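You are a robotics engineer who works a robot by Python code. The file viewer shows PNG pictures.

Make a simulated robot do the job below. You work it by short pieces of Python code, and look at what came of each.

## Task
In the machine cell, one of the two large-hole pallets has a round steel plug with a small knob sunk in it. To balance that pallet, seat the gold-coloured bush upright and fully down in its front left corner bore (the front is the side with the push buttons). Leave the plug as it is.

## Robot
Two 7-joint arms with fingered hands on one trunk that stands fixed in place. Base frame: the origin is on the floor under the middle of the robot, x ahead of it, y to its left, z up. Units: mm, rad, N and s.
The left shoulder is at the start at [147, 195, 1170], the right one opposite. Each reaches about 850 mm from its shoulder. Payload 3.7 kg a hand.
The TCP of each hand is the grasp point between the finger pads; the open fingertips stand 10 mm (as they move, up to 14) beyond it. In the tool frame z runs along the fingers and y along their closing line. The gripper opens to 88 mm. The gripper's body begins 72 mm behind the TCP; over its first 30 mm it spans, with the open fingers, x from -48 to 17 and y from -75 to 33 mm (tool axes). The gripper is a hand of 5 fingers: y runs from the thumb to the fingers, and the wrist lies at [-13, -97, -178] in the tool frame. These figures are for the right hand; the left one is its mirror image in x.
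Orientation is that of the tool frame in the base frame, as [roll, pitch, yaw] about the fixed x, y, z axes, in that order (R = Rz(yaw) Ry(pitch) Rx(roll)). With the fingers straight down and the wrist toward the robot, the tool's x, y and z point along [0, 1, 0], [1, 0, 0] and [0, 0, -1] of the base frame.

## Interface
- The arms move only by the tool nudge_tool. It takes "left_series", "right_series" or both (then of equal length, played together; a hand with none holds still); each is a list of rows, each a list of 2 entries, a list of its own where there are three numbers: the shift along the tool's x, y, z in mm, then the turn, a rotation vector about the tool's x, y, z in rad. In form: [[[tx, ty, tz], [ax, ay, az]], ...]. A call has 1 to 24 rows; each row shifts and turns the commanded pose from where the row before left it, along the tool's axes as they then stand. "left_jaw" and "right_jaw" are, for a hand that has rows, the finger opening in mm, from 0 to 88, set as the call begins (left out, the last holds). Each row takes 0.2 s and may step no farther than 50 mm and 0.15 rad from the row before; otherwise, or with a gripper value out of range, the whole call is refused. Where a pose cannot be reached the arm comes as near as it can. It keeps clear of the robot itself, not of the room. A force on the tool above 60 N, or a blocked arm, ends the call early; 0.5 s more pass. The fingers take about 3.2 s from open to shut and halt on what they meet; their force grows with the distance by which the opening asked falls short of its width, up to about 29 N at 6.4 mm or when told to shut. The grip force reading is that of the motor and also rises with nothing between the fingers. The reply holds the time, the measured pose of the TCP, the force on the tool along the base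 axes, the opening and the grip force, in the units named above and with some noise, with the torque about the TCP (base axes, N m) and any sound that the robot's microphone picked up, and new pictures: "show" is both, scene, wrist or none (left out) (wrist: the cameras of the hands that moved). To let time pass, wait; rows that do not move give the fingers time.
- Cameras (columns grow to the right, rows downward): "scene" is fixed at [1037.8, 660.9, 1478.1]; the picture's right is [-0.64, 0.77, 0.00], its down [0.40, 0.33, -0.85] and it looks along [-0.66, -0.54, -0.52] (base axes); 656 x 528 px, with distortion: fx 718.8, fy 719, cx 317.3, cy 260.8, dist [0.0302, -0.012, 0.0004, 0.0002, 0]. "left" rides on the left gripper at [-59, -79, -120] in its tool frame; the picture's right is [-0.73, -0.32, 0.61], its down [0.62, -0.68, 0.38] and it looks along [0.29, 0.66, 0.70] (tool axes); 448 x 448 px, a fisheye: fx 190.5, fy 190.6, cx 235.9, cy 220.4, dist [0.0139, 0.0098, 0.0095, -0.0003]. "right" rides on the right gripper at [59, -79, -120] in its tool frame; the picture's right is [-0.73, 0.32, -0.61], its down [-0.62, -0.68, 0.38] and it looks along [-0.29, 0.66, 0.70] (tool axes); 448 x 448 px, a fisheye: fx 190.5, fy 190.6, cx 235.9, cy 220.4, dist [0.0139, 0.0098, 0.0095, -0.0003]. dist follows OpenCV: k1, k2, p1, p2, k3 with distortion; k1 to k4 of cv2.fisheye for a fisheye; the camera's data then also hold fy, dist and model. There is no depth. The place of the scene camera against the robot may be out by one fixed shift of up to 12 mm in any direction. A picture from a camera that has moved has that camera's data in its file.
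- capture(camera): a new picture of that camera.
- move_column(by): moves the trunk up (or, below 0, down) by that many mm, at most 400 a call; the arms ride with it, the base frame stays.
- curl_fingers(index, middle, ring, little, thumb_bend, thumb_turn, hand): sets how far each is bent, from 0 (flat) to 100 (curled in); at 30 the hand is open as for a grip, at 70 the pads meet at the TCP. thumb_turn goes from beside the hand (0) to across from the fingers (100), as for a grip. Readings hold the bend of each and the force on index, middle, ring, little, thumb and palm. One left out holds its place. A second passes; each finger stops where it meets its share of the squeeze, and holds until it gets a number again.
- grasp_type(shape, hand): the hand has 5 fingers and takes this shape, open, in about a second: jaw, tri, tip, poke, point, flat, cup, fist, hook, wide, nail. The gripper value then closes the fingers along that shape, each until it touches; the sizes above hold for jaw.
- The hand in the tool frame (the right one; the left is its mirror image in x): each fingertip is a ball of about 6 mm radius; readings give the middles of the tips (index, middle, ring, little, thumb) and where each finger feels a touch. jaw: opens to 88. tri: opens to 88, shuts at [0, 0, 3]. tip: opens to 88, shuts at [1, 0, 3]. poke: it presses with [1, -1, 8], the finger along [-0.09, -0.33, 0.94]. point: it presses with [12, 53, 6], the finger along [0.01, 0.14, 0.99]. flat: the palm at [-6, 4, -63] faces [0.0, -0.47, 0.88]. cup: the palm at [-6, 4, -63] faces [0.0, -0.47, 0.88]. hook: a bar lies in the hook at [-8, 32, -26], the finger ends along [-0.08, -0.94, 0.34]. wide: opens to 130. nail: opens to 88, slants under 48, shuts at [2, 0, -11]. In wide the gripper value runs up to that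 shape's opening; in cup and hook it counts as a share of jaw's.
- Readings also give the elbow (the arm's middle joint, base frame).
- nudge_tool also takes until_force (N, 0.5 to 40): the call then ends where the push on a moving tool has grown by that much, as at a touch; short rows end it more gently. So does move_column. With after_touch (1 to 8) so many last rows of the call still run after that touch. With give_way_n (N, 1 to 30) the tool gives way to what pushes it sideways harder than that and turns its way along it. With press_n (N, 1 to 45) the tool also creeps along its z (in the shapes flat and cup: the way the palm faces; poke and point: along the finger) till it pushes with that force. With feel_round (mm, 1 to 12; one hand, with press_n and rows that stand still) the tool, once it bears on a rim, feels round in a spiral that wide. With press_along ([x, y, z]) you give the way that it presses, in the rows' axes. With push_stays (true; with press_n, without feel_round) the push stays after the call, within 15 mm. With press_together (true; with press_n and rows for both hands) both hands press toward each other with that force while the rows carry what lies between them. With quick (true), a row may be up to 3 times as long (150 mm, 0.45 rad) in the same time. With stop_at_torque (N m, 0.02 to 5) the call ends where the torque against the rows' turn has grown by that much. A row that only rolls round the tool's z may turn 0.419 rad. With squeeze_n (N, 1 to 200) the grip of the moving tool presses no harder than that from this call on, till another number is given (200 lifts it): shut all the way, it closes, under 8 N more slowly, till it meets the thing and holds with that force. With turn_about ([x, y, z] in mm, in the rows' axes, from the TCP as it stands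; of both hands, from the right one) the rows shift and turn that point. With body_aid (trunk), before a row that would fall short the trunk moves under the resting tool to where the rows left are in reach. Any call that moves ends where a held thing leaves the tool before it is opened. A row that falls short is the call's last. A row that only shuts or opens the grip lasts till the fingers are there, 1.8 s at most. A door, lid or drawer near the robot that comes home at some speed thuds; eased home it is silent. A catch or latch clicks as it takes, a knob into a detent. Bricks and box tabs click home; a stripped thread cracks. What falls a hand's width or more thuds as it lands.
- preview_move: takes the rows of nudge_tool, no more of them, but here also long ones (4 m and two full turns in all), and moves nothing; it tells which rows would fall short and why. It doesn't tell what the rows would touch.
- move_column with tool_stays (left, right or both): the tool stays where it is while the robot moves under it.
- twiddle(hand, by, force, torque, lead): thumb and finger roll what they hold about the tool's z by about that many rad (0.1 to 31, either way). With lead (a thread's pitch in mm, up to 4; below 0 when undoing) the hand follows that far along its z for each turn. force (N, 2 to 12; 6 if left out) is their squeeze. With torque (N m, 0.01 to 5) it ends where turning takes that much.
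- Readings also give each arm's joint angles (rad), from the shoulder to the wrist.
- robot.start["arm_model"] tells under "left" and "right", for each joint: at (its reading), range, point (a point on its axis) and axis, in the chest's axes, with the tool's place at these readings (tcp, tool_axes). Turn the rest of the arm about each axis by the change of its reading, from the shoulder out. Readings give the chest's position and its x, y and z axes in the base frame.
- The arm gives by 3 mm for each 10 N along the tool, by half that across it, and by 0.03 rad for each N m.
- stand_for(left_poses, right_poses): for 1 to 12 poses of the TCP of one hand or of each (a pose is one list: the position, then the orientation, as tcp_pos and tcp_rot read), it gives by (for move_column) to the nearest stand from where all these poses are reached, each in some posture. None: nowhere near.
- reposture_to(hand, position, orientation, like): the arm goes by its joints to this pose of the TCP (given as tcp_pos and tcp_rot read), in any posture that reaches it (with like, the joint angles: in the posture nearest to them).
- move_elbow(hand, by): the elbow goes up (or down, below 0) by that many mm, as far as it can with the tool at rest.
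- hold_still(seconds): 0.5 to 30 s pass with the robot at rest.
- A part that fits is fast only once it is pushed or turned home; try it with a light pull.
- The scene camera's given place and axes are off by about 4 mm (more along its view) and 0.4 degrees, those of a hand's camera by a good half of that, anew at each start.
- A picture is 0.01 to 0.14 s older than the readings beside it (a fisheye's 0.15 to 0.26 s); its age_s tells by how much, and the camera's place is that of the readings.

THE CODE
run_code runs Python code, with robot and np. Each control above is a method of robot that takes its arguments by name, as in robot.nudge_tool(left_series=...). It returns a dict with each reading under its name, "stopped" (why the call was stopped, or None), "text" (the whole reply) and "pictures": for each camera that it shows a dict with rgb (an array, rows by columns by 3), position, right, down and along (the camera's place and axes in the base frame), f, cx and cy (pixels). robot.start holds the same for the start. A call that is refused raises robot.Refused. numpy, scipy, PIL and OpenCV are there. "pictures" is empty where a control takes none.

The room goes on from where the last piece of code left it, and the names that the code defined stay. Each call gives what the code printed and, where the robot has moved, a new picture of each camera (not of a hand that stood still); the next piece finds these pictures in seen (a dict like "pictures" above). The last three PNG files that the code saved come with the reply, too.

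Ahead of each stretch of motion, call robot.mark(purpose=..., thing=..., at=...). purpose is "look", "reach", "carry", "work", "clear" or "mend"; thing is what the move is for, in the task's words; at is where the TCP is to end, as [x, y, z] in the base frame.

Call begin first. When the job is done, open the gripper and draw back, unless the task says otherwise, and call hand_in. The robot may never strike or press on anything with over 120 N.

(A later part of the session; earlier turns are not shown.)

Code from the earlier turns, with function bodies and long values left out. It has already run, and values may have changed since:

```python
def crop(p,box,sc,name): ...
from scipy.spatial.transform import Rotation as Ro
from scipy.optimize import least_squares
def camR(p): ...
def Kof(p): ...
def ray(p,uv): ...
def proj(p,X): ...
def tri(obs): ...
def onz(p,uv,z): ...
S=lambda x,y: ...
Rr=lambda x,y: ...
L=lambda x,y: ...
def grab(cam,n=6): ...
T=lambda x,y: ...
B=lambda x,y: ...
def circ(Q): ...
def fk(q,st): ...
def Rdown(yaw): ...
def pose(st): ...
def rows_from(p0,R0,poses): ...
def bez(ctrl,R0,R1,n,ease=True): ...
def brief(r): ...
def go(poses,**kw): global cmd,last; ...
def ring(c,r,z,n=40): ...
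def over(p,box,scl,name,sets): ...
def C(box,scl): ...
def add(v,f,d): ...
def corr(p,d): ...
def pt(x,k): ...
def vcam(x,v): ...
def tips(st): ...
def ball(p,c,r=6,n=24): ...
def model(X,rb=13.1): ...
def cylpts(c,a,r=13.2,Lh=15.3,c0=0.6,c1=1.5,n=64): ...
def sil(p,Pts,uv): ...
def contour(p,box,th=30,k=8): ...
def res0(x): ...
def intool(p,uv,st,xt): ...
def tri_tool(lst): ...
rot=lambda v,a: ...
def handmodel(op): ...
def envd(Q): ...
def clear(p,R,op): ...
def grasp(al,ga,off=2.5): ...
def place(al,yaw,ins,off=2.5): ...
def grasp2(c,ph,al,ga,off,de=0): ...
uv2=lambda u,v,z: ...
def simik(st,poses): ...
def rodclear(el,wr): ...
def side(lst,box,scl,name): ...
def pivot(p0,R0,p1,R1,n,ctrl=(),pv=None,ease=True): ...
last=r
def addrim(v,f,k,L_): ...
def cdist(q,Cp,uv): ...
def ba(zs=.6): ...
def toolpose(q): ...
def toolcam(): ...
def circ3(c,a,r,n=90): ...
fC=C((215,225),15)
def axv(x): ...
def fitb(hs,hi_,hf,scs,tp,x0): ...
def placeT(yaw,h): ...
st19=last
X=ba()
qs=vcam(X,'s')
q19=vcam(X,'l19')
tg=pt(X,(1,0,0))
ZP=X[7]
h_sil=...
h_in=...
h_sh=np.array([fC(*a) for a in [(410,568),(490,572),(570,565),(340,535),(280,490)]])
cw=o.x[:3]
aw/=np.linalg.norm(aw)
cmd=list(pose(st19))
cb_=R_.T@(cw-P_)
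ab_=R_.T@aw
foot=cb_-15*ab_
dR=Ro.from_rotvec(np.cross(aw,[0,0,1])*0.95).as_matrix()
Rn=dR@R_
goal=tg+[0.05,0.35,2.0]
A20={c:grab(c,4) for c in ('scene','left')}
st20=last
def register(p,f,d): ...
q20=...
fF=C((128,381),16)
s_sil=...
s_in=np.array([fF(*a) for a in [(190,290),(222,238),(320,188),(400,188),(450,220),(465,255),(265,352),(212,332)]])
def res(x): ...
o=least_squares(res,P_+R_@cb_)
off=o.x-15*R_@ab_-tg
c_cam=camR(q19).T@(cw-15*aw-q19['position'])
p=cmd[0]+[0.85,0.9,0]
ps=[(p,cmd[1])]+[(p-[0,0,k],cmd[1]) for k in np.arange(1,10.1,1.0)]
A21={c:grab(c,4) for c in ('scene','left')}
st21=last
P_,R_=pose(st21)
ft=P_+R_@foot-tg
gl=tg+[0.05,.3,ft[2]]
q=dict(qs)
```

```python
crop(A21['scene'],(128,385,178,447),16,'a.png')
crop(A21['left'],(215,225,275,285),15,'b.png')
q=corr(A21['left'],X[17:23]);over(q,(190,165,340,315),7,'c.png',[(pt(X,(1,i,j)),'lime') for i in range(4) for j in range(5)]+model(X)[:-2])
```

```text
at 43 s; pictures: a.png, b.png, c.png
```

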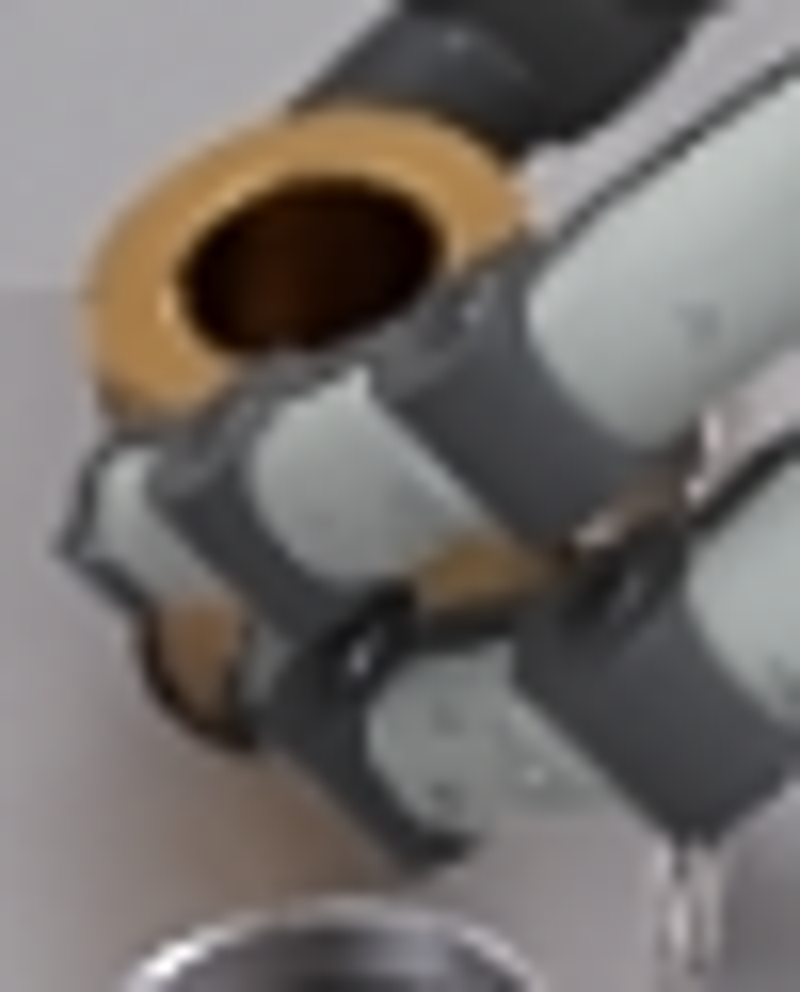

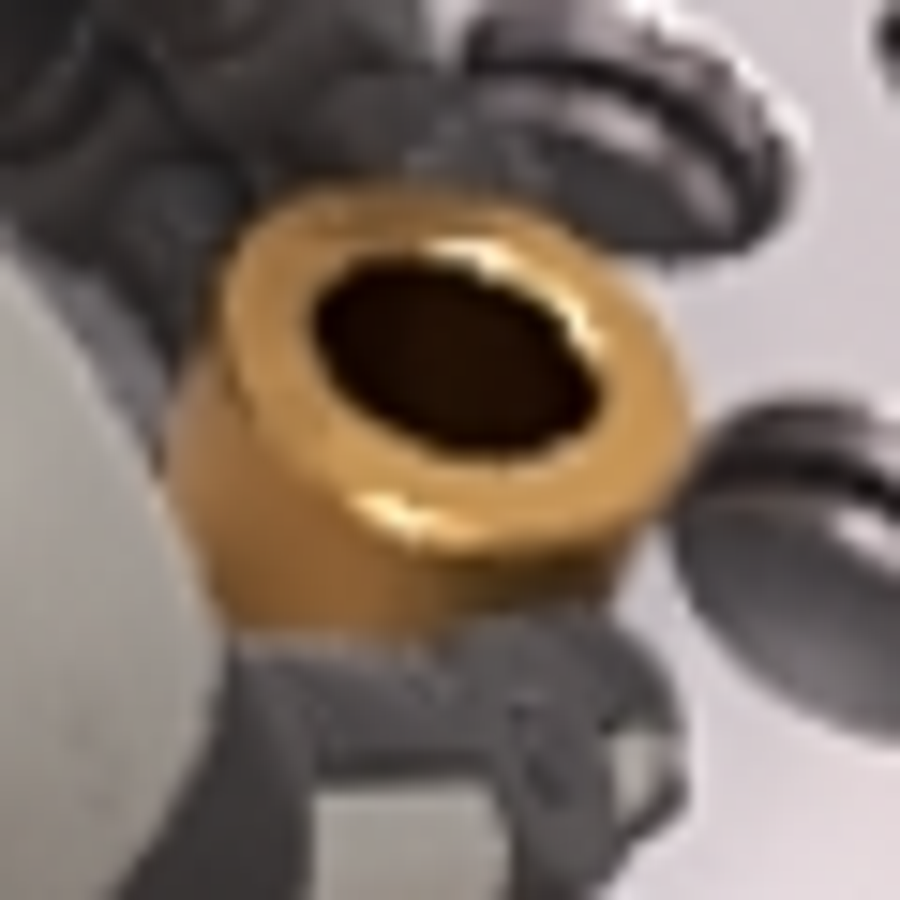

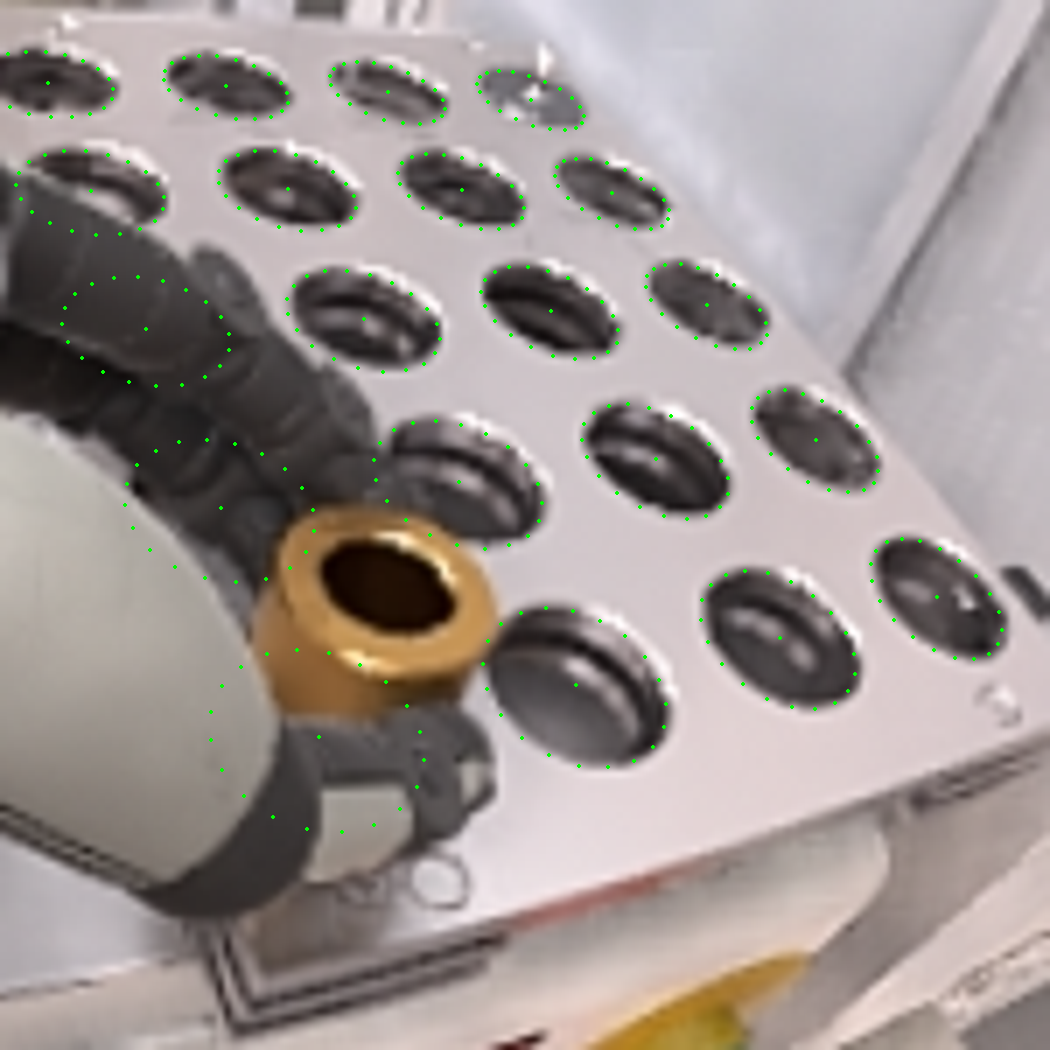

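```python
q21=register(A21['left'],C((190,165),7),{(1,1,0):(579,685),(1,2,0):(781,637),(1,3,0):(939,597),(1,2,1):(657,458),(1,3,1):(816,438),(1,1,2):(366,318),(1,2,2):(551,309),(1,3,2):(707,304),(1,1,3):(289,187),(1,2,3):(462,188),(1,3,3):(612,191),(1,1,4):(228,86),(1,2,4):(389,91),(1,0,4):(52,82)})
fG=C((128,385),16)
s_sil=np.array([fG(*a) for a in [(82,320),(96,250),(140,188),(210,137),(285,108),(360,101),(440,117),(500,155),(532,210),(97,405),(160,635),(175,690),(205,722)]])
s_in=np.array([fG(*a) for a in [(178,290),(205,230),(260,190),(330,174),(405,192),(443,245),(430,280),(250,355),(200,335)]])
h_sil=np.array([fC(*a) for a in [(225,275),(262,218),(325,188),(400,185),(500,203),(590,250),(660,322),(696,420),(680,485),(640,550),(610,605),(162,445),(185,378)]])
h_in=np.array([fC(*a) for a in [(312,325),(335,275),(410,254),(490,278),(560,322),(604,390),(578,438),(490,458),(400,432),(338,380)]])
h_sh=np.array([fC(*a) for a in [(420,548),(500,559),(580,552),(345,512),(280,460)]])
def fitw(ql_,x0):
    def res(x):
        c=x[:3];a=np.array([x[3],x[4],1]);a/=np.linalg.norm(a);Pts=cylpts(c,a,13.49,15,.8,.8);inn=circ3(c+a*14.4,a,7.82)
        return np.r_[sil(qs,Pts,s_sil)/.3,cdist(qs,inn,s_in)/.4,sil(ql_,Pts,h_sil)/.4,cdist(ql_,inn,h_in)/.5,cdist(ql_,circ3(c+a*14.2,a,13.49),h_sh)/.5]
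    o=least_squares(res,np.r_[x0,0,0],x_scale='jac');cw=o.x[:3];aw=np.array([o.x[3],o.x[4],1]);aw/=np.linalg.norm(aw)
    print('axis',aw,'foot',cw-15*aw-tg,'centre',cw-tg,'top',cw+15*aw-tg,o.fun.std());return cw,aw
cw,aw=fitw(q21,tg+[0,0,15])
print('foot if not tilted',q21['position']+camR(q21)@c_cam-tg)
q=dict(qs);q['rgb']=A21['scene']['rgb'];over(q,(128,385,178,447),16,'a.png',[(cylpts(cw,aw,13.49,15,.8,.8),'blue'),(ring(tg,14.2,ZP),'lime')])
```

```text
reg [-0.31  -0.035 -0.074 -0.001  0.    -0.   ] 0.5001374353557452
axis [0.063 0.014 0.998] foot [-0.357 -0.453 -0.59 ] centre [ 0.595 -0.243 14.379] top [ 1.547 -0.034 29.347] 0.627559433256617
foot if not tilted [ 1.353 -0.005 -1.656]
at 43 s; pictures: a.png
```

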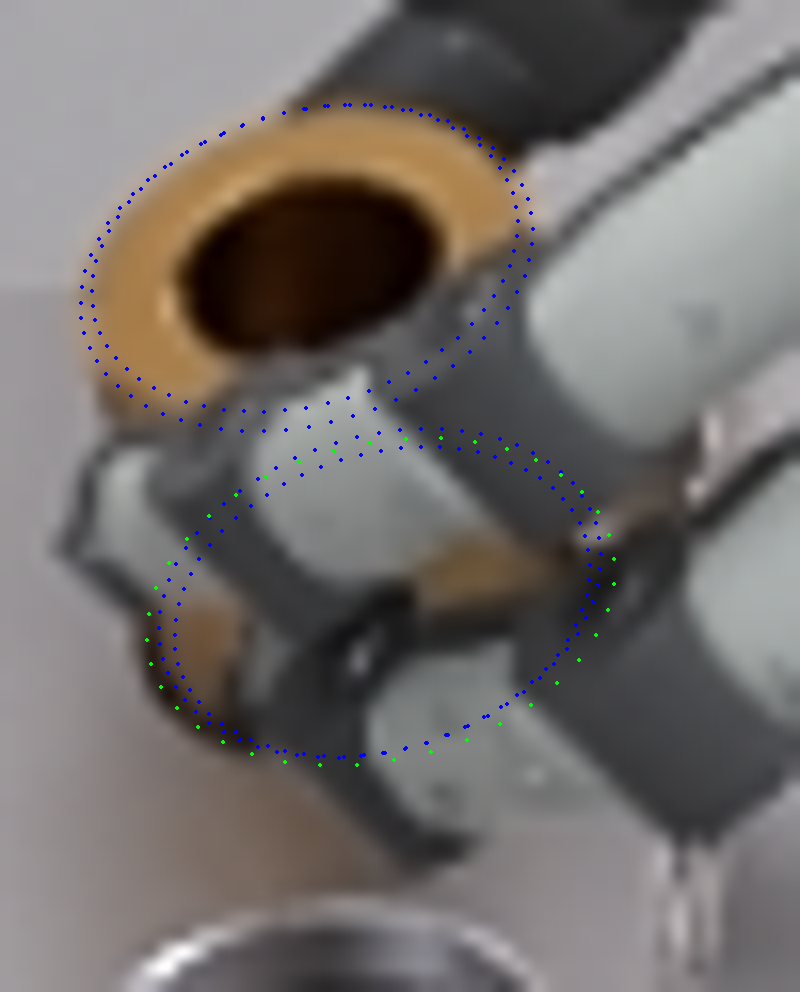

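```python
robot.mark(purpose='work',thing='gold-coloured bush',at=(cmd[0]-[0,0,6]).round(1).tolist())
p=cmd[0]+[0.8,0.8,0.2]
r=go([(p,cmd[1])]*4)
A22={c:grab(c,4) for c in ('scene','left')}; st22=last
side([A21['scene'],A22['scene']],(128,385,178,447),16,'a.png')
crop(A22['left'],(215,225,275,285),15,'b.png')
q=dict(q21);q['rgb']=A22['left']['rgb'];over(q,(190,165,340,315),7,'c.png',[(pt(X,(1,i,j)),'lime') for i in range(4) for j in range(5)]+model(X)[:-2])
```

```text
{'stopped': None, 't': 44.1, 'left_tcp_pos': [740.3, 193.6, 990.3], 'left_tcp_rot': [3.118, 0.962, 2.314], 'left_ft_force': [-0.1, -0.2, -0.3], 'left_mean force': [-0.44, -0.47, 0.24], 'left_wrist_torque': [-0.04, 0.01, -0.03], 'left_gripper_width': 22.2, 'left_grip_force': 7.9, 'left_shape': 'tri', 'left_bend': [61.0, 61.0, 100.0, 100.0, 60.0, 100.0], 'left_finger forces': [3.5, 4.0, 0.1, 0.0, 7.5, 0.1], 'left_fingertips': [[-6.5, 15.7, 3.1], [7.0, 16.5, 3.4], [21.3, -3.4, -54.6], [30.9, -5.3, -59.6], [-0.9, -16.9, 2.4]], 'left_touch': [[-6.9, 12.4, 1.4], [6.5, 11.9, 3.1], None, None, [-0.3, -13.8, 2.7]], 'left_joint angles': [-1.056, 2.211, 1.058, 1.873, 0.281, -0.778, 2.819], 'left_elbow': [365.9, 447.1, 1195.5], "left joints allow a turn about the tool's z of": [0.698, -2.443], 'chest position': [128.3, 0.1, 1176.0]}
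at 44 s; pictures: scene, a.png, b.png, c.png
```

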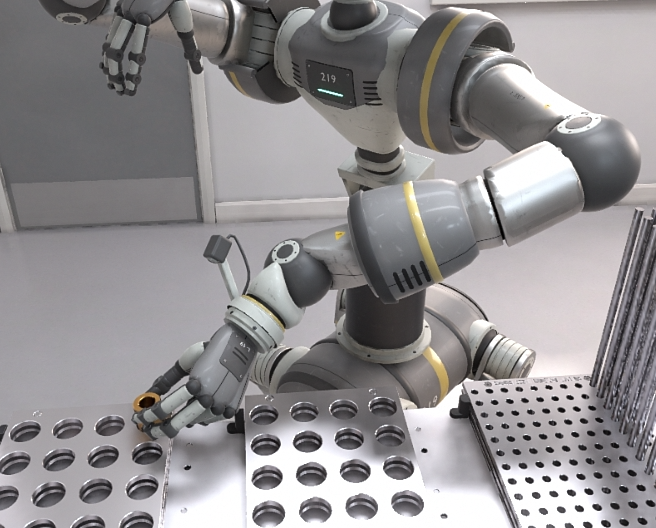

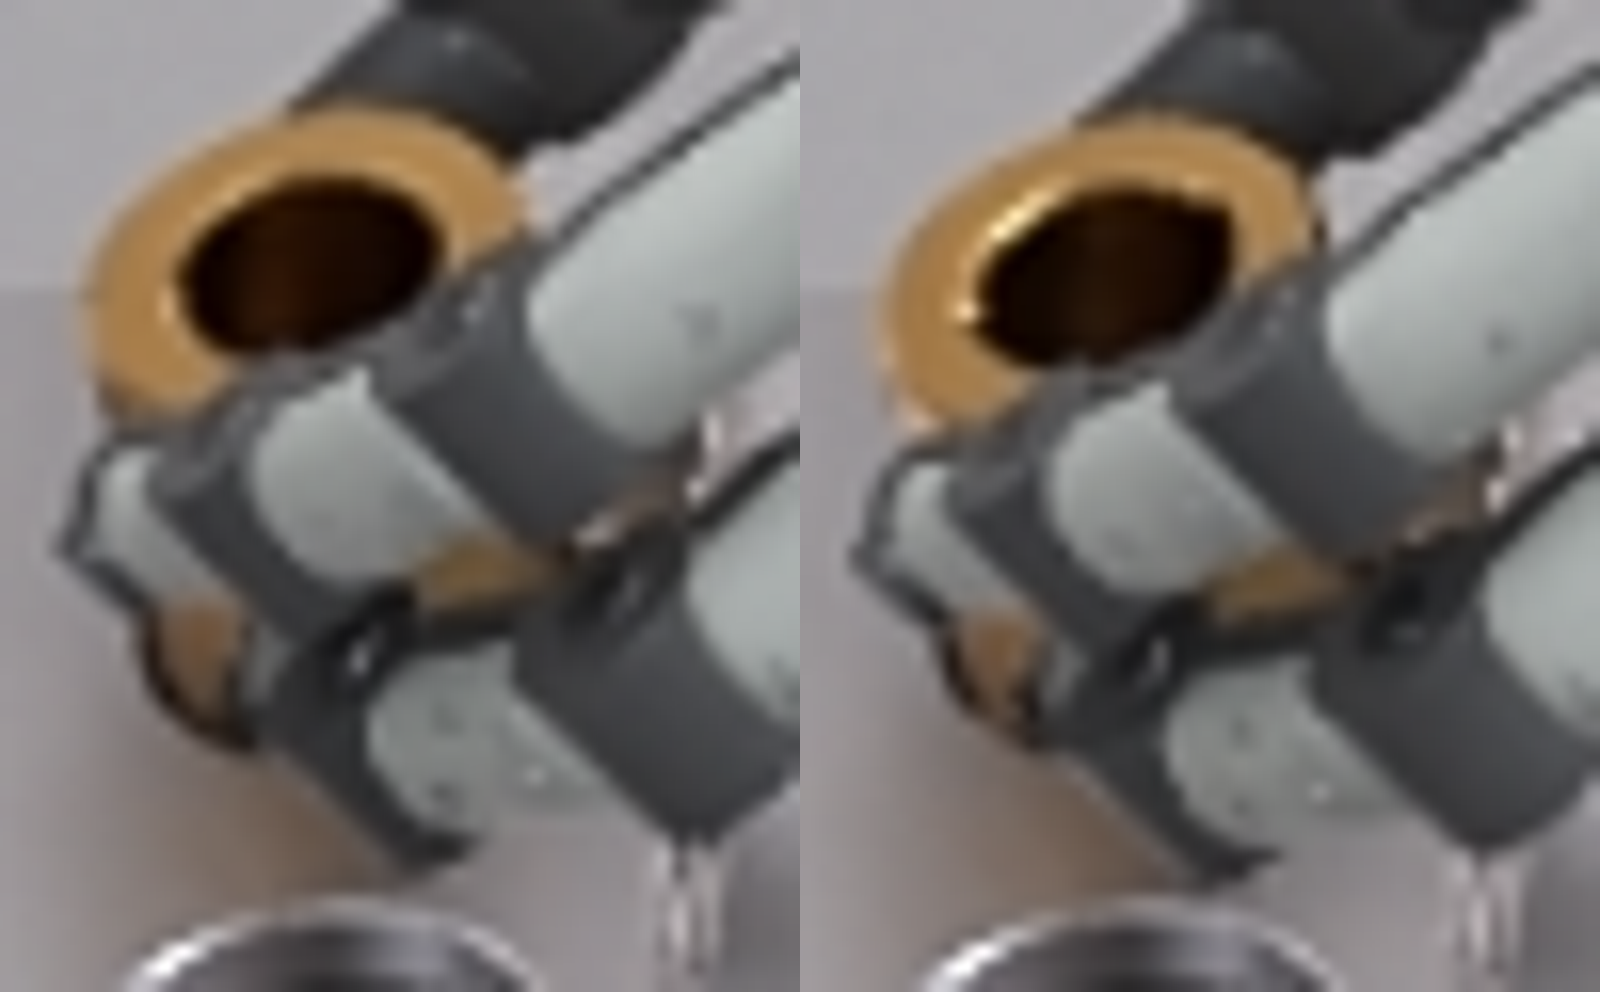

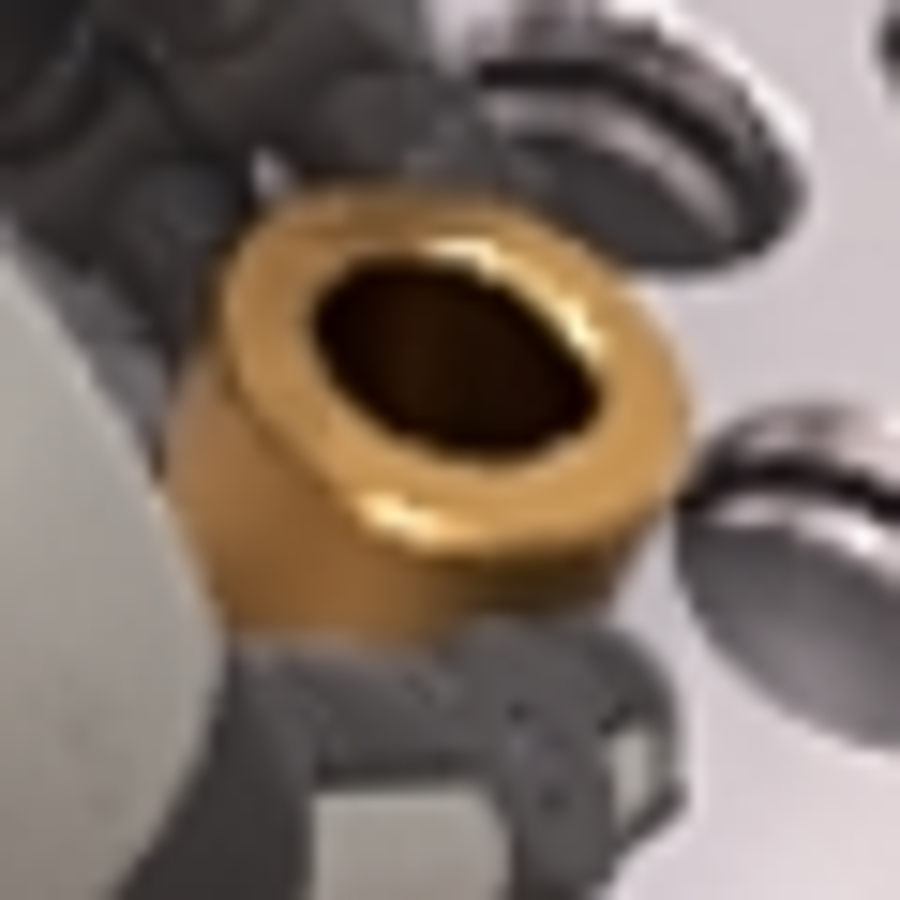

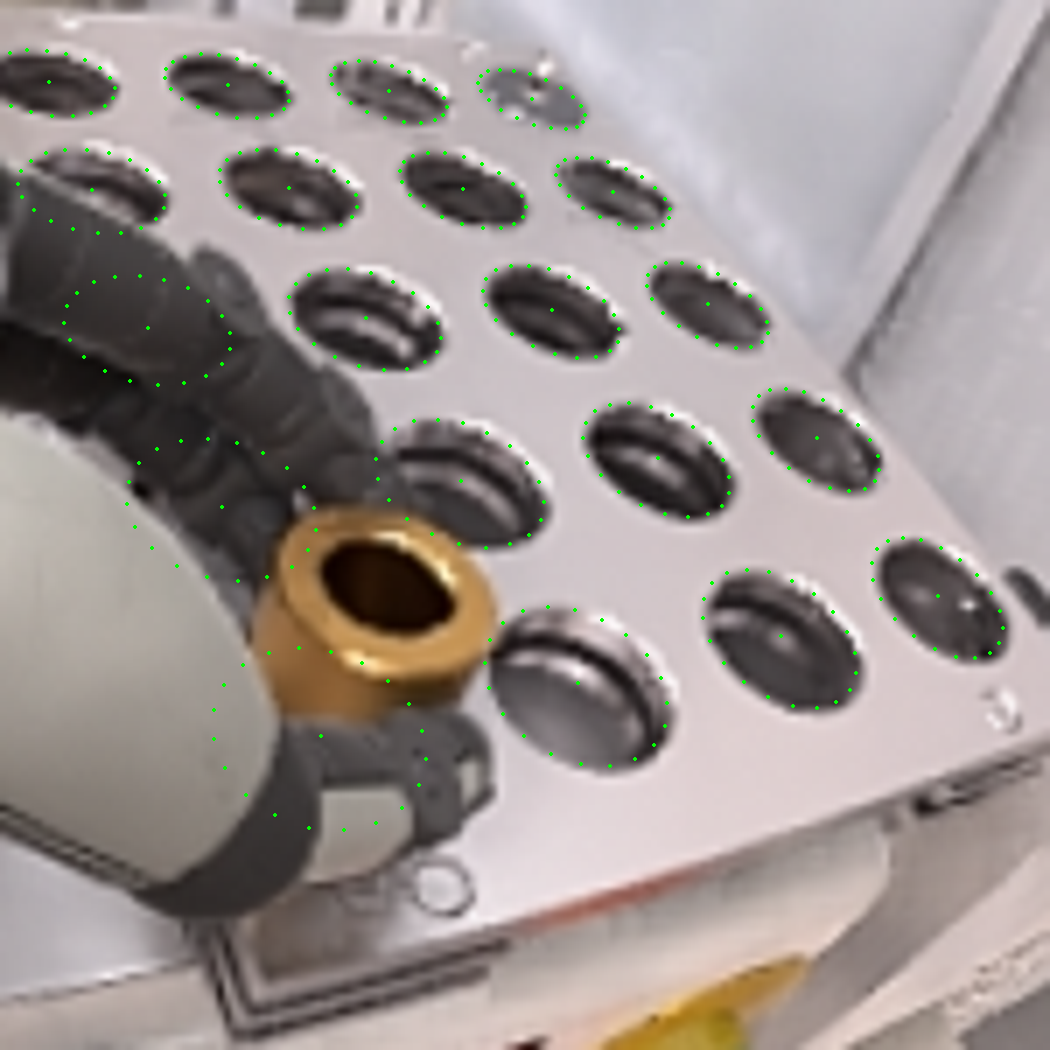

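```python
p=cmd[0]+[1.1,-0.1,0.0]
r=go([(p,cmd[1])]*7)
A23={c:grab(c,4) for c in ('scene','left')}; st23=last
side([A22['scene'],A23['scene']],(128,385,178,447),16,'a.png')
crop(A23['left'],(215,225,275,285),15,'b.png')
q=dict(q21);q['rgb']=A23['left']['rgb'];over(q,(190,165,340,315),7,'c.png',[(pt(X,(1,i,j)),'lime') for i in range(4) for j in range(5)]+model(X)[:-2])
```

```text
{'stopped': None, 't': 45.6, 'left_tcp_pos': [740.4, 193.7, 990.1], 'left_tcp_rot': [3.115, 0.962, 2.312], 'left_ft_force': [0.1, -0.2, -1.3], 'left_mean force': [-0.26, -0.12, -1.08], 'left_wrist_torque': [0.0, -0.01, 0.0], 'left_gripper_width': 22.2, 'left_grip_force': 7.5, 'left_shape': 'tri', 'left_bend': [62.0, 61.0, 100.0, 100.0, 60.0, 100.0], 'left_finger forces': [3.1, 4.1, 0.0, 0.0, 7.5, 0.0], 'left_fingertips': [[-6.5, 14.7, 3.1], [7.0, 16.5, 3.4], [21.3, -3.4, -54.6], [30.9, -5.3, -59.6], [-0.1, -17.3, 2.4]], 'left_touch': [[-6.4, 12.1, 0.6], [6.0, 12.1, 2.6], None, None, [-0.1, -13.5, 1.7]], 'left_joint angles': [-1.056, 2.211, 1.058, 1.873, 0.279, -0.778, 2.819], 'left_elbow': [365.9, 447.1, 1195.5], "left joints allow a turn about the tool's z of": [0.698, -2.443], 'chest position': [128.4, 0.1, 1176.0]}
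at 46 s; pictures: scene, a.png, b.png, c.png
```

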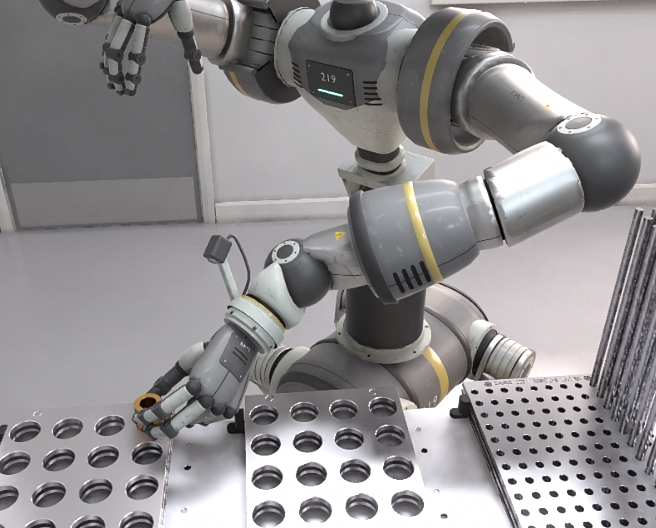

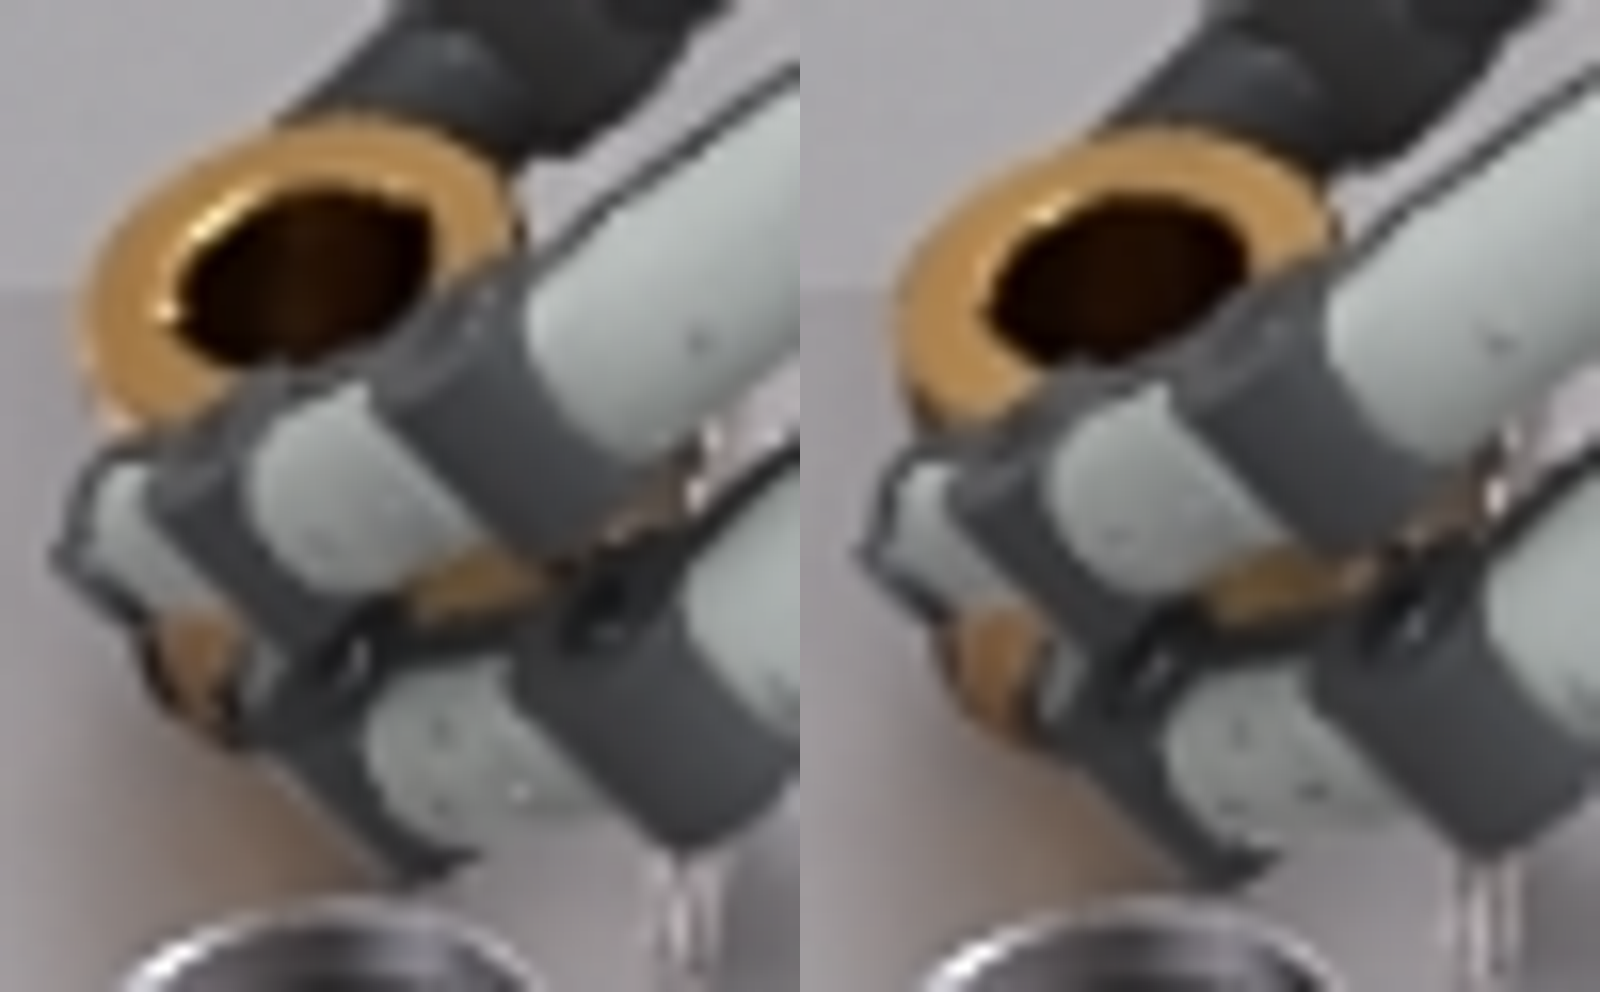

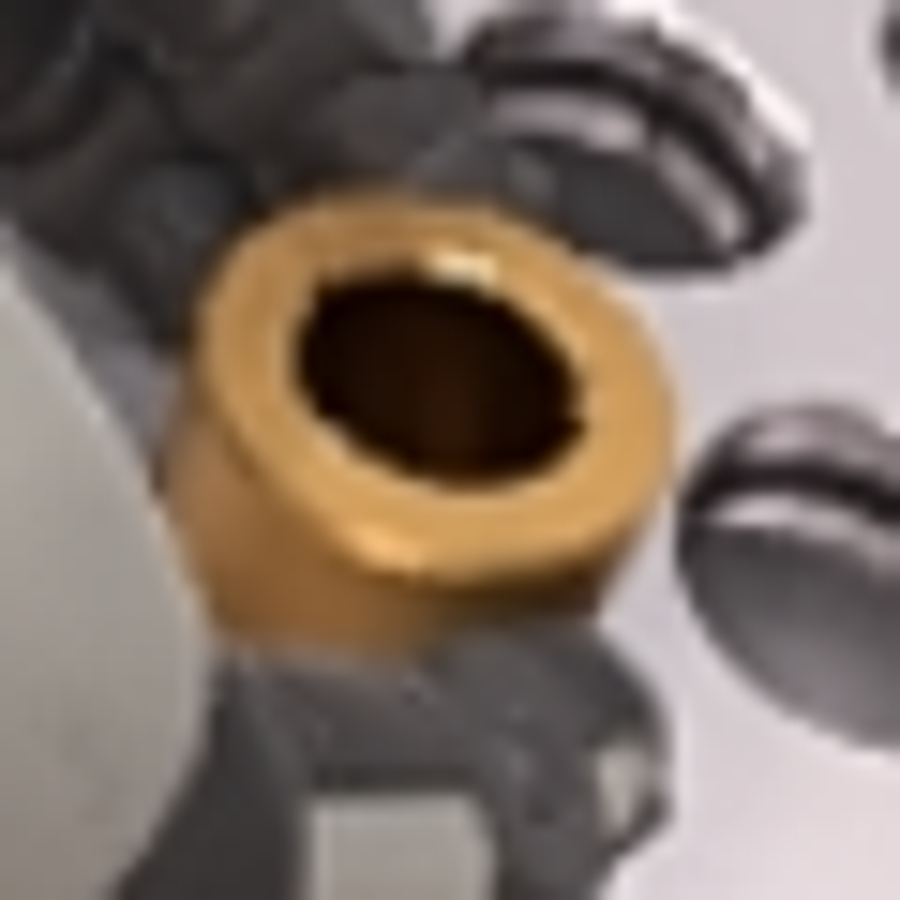

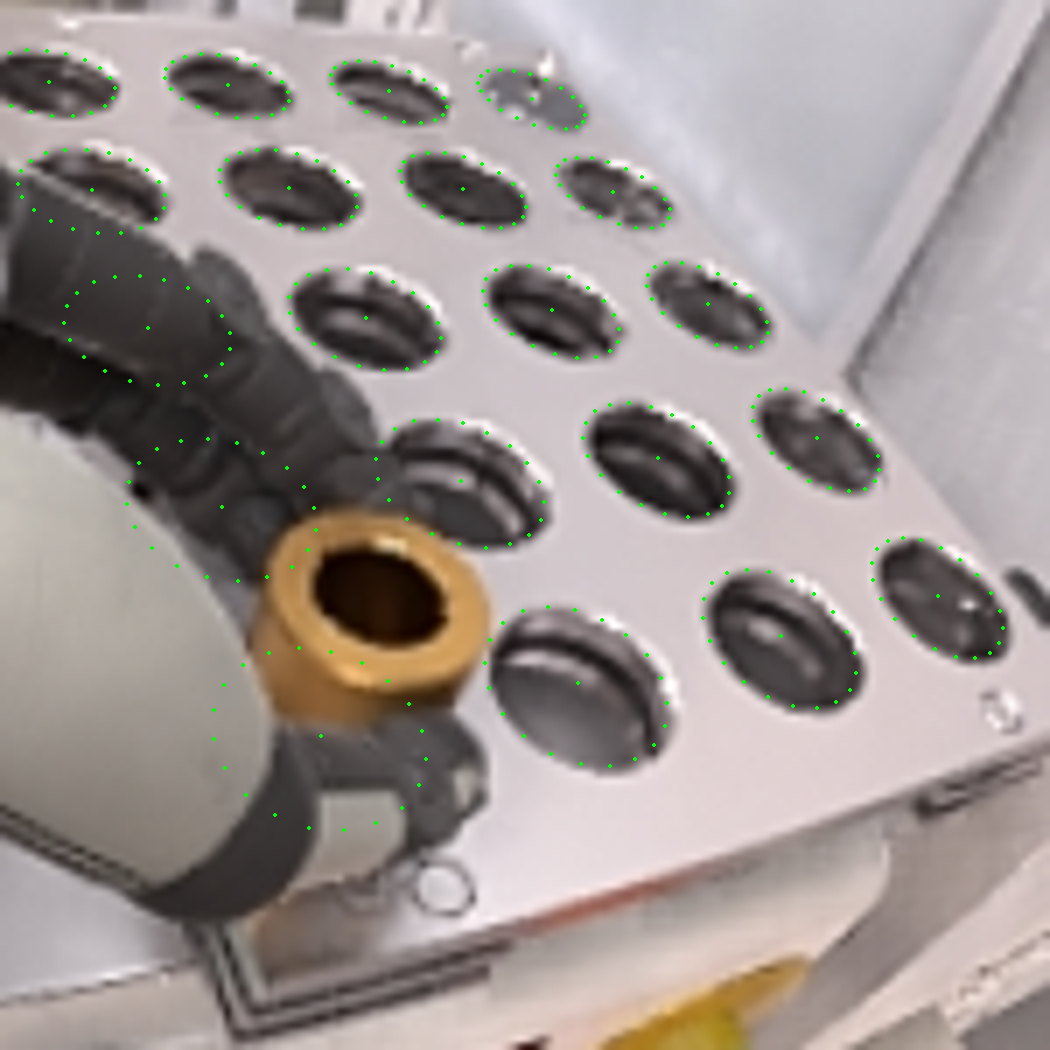

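```python
p=cmd[0].copy()
ps=[(p+[-min(k,3)*0.5,-min(k,3)*0.05,-k],cmd[1]) for k in np.arange(1,6.1,1.0)]
r=go(ps+[ps[-1]]*3,until_force=2.0)
A24={c:grab(c,4) for c in ('scene','left')}; st24=last
P_,R_=pose(st24);print(P_+R_@foot-tg)
crop(A24['scene'],(128,388,178,450),16,'a.png')
crop(A24['left'],(215,225,275,285),15,'b.png')
q=corr(A24['left'],X[17:23]);over(q,(190,160,340,310),7,'c.png',[(pt(X,(1,i,j)),'lime') for i in range(4) for j in range(5)]+model(X)[:-2])
```

```text
{'stopped': "stopped in row 7 (left hand): the force on the tool changed by as much as was asked; the commanded pose now lies on the row's line, as far along as the tool got", 't': 47.6, 'left_tcp_pos': [739.2, 194.5, 986.1], 'left_tcp_rot': [3.117, 0.962, 2.311], 'left_ft_force': [0.1, 0.1, 0.3], 'left_wrist_torque': [0.01, -0.01, 0.02], 'left_gripper_width': 20.3, 'left_grip_force': 7.4, 'left_shape': 'tri', 'left_bend': [62.0, 61.0, 100.0, 100.0, 61.0, 100.0], 'left_finger forces': [3.0, 5.5, 0.1, 0.0, 6.7, 0.0], 'left_fingertips': [[-6.5, 14.7, 3.1], [7.0, 16.5, 3.4], [21.3, -3.4, -54.6], [30.9, -5.3, -59.6], [-0.5, -17.5, 3.1]], 'left_touch': [[-6.9, 12.2, 0.5], [7.0, 13.3, 4.9], None, None, [0.0, -13.1, 2.2]], 'left_joint angles': [-1.068, 2.211, 1.059, 1.873, 0.262, -0.782, 2.831], 'left_elbow': [364.9, 444.6, 1190.3], "left joints allow a turn about the tool's z of": [0.698, -2.443], 'chest position': [128.4, 0.1, 1176.0]}
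{'stopped in row 7 (left hand)': "the force on the tool changed by as much as was asked; the commanded pose now lies on the row's line, as far along as the tool got"}
[ 0.71  -0.305 -5.265]
at 48 s; pictures: scene, left, a.png, b.png, c.png
```

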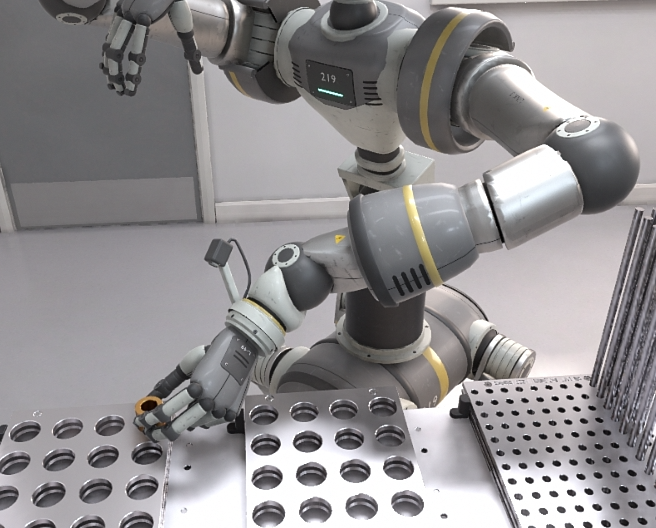

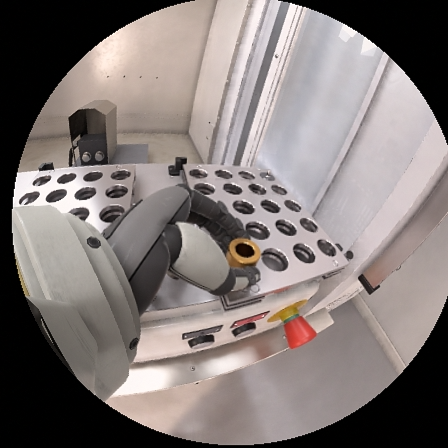

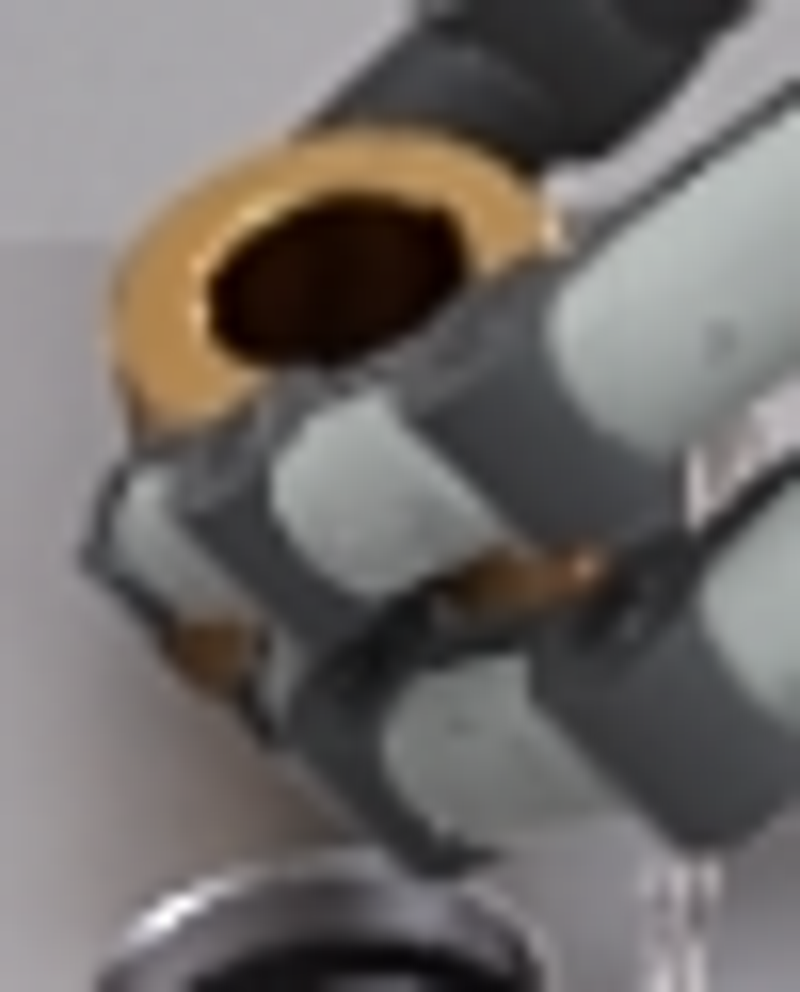

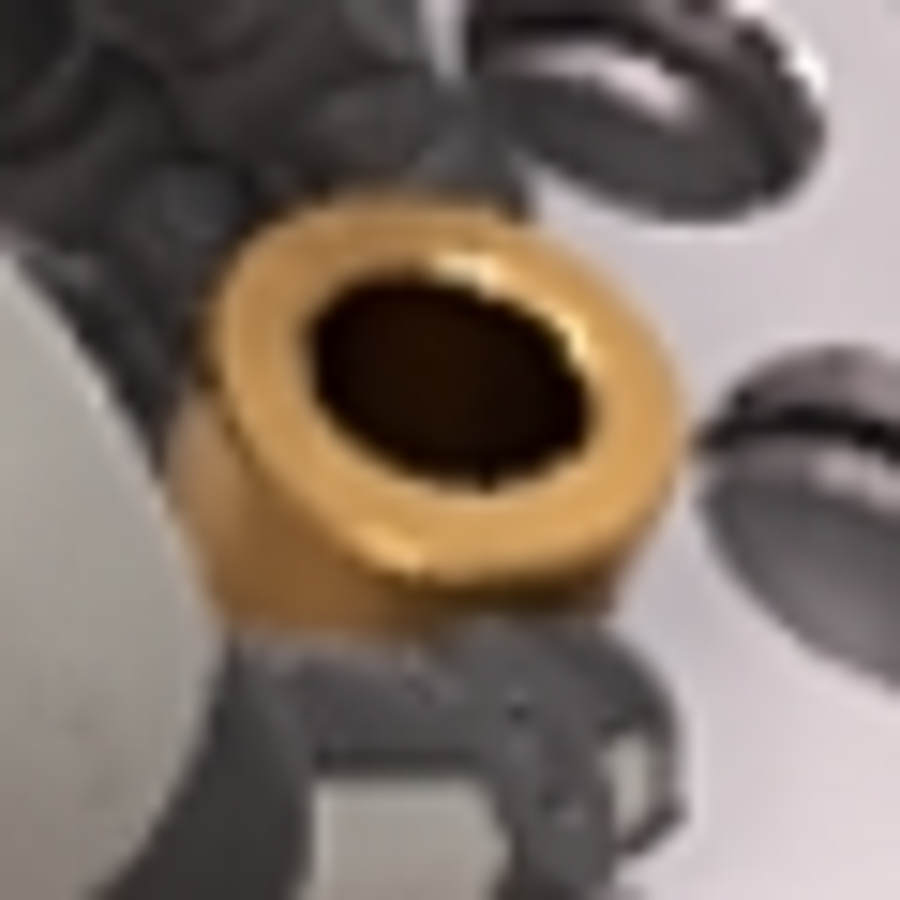

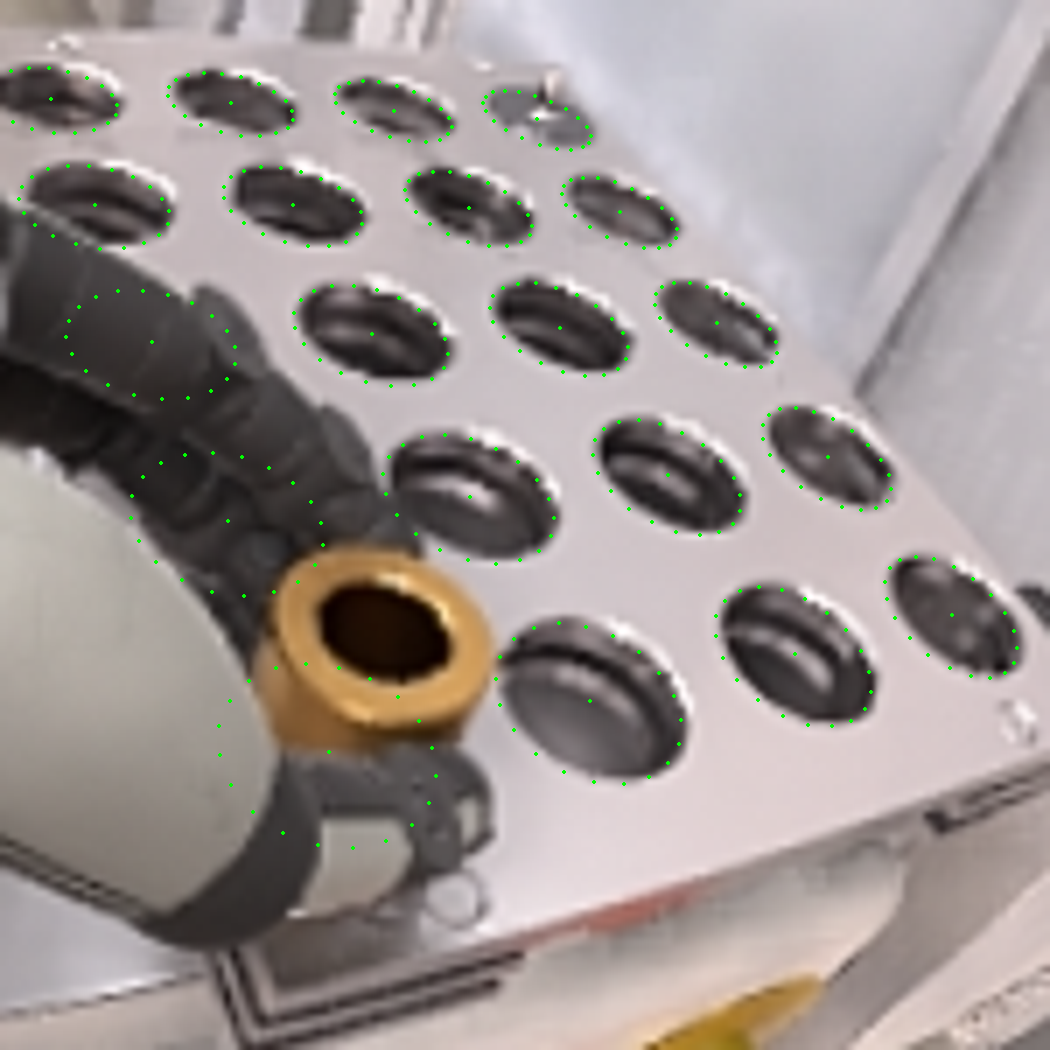

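```python
p=cmd[0]+[0,0,1.2]
robot.mark(purpose='clear',thing='gold-coloured bush',at=p.round(1).tolist())
r=go([(p,cmd[1])]*4,left_jaw=32)
print([l for l in r['text'].split('\n') if 'sound' in l or 'hear' in l])
A25={c:grab(c,4) for c in ('scene','left')}; st25=last
q=dict(qs);q['rgb']=A25['scene']['rgb'];over(q,(123,388,183,450),15,'a.png',[(ring(tg,13.4,ZP+12),'blue'),(ring(tg,13.4,ZP+20),'red')])
q=corr(A25['left'],X[17:23]);over(q,(205,215,295,305),10,'b.png',model(X)[:-2]+[(ring(tg,13.4,ZP+12),'blue'),(ring(tg,13.4,ZP+20),'red')])
```

```text
{'stopped': None, 't': 48.8, 'left_tcp_pos': [738.4, 195.4, 986.7], 'left_tcp_rot': [3.117, 0.962, 2.311], 'left_ft_force': [-0.4, 0.4, -0.6], 'left_mean force': [-0.16, 0.08, -0.69], 'left_wrist_torque': [-0.02, 0.0, -0.01], 'left_gripper_width': 30.3, 'left_grip_force': 0.2, 'left_shape': 'tri', 'left_bend': [56.0, 56.0, 100.0, 100.0, 56.0, 100.0], 'left_finger forces': [0.0, 0.1, 0.0, 0.1, 0.1, 0.0], 'left_fingertips': [[-7.1, 20.7, 3.1], [6.9, 21.8, 3.2], [20.8, -5.0, -53.2], [30.4, -4.8, -57.9], [0.9, -23.6, 2.6]], 'left_joint angles': [-1.066, 2.211, 1.058, 1.874, 0.265, -0.782, 2.827], 'left_elbow': [364.7, 445.2, 1193.0], "left joints allow a turn about the tool's z of": [0.698, -2.443], 'chest position': [128.4, 0.1, 1176.0]}
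[]
at 49 s; pictures: scene, left, a.png, b.png
```

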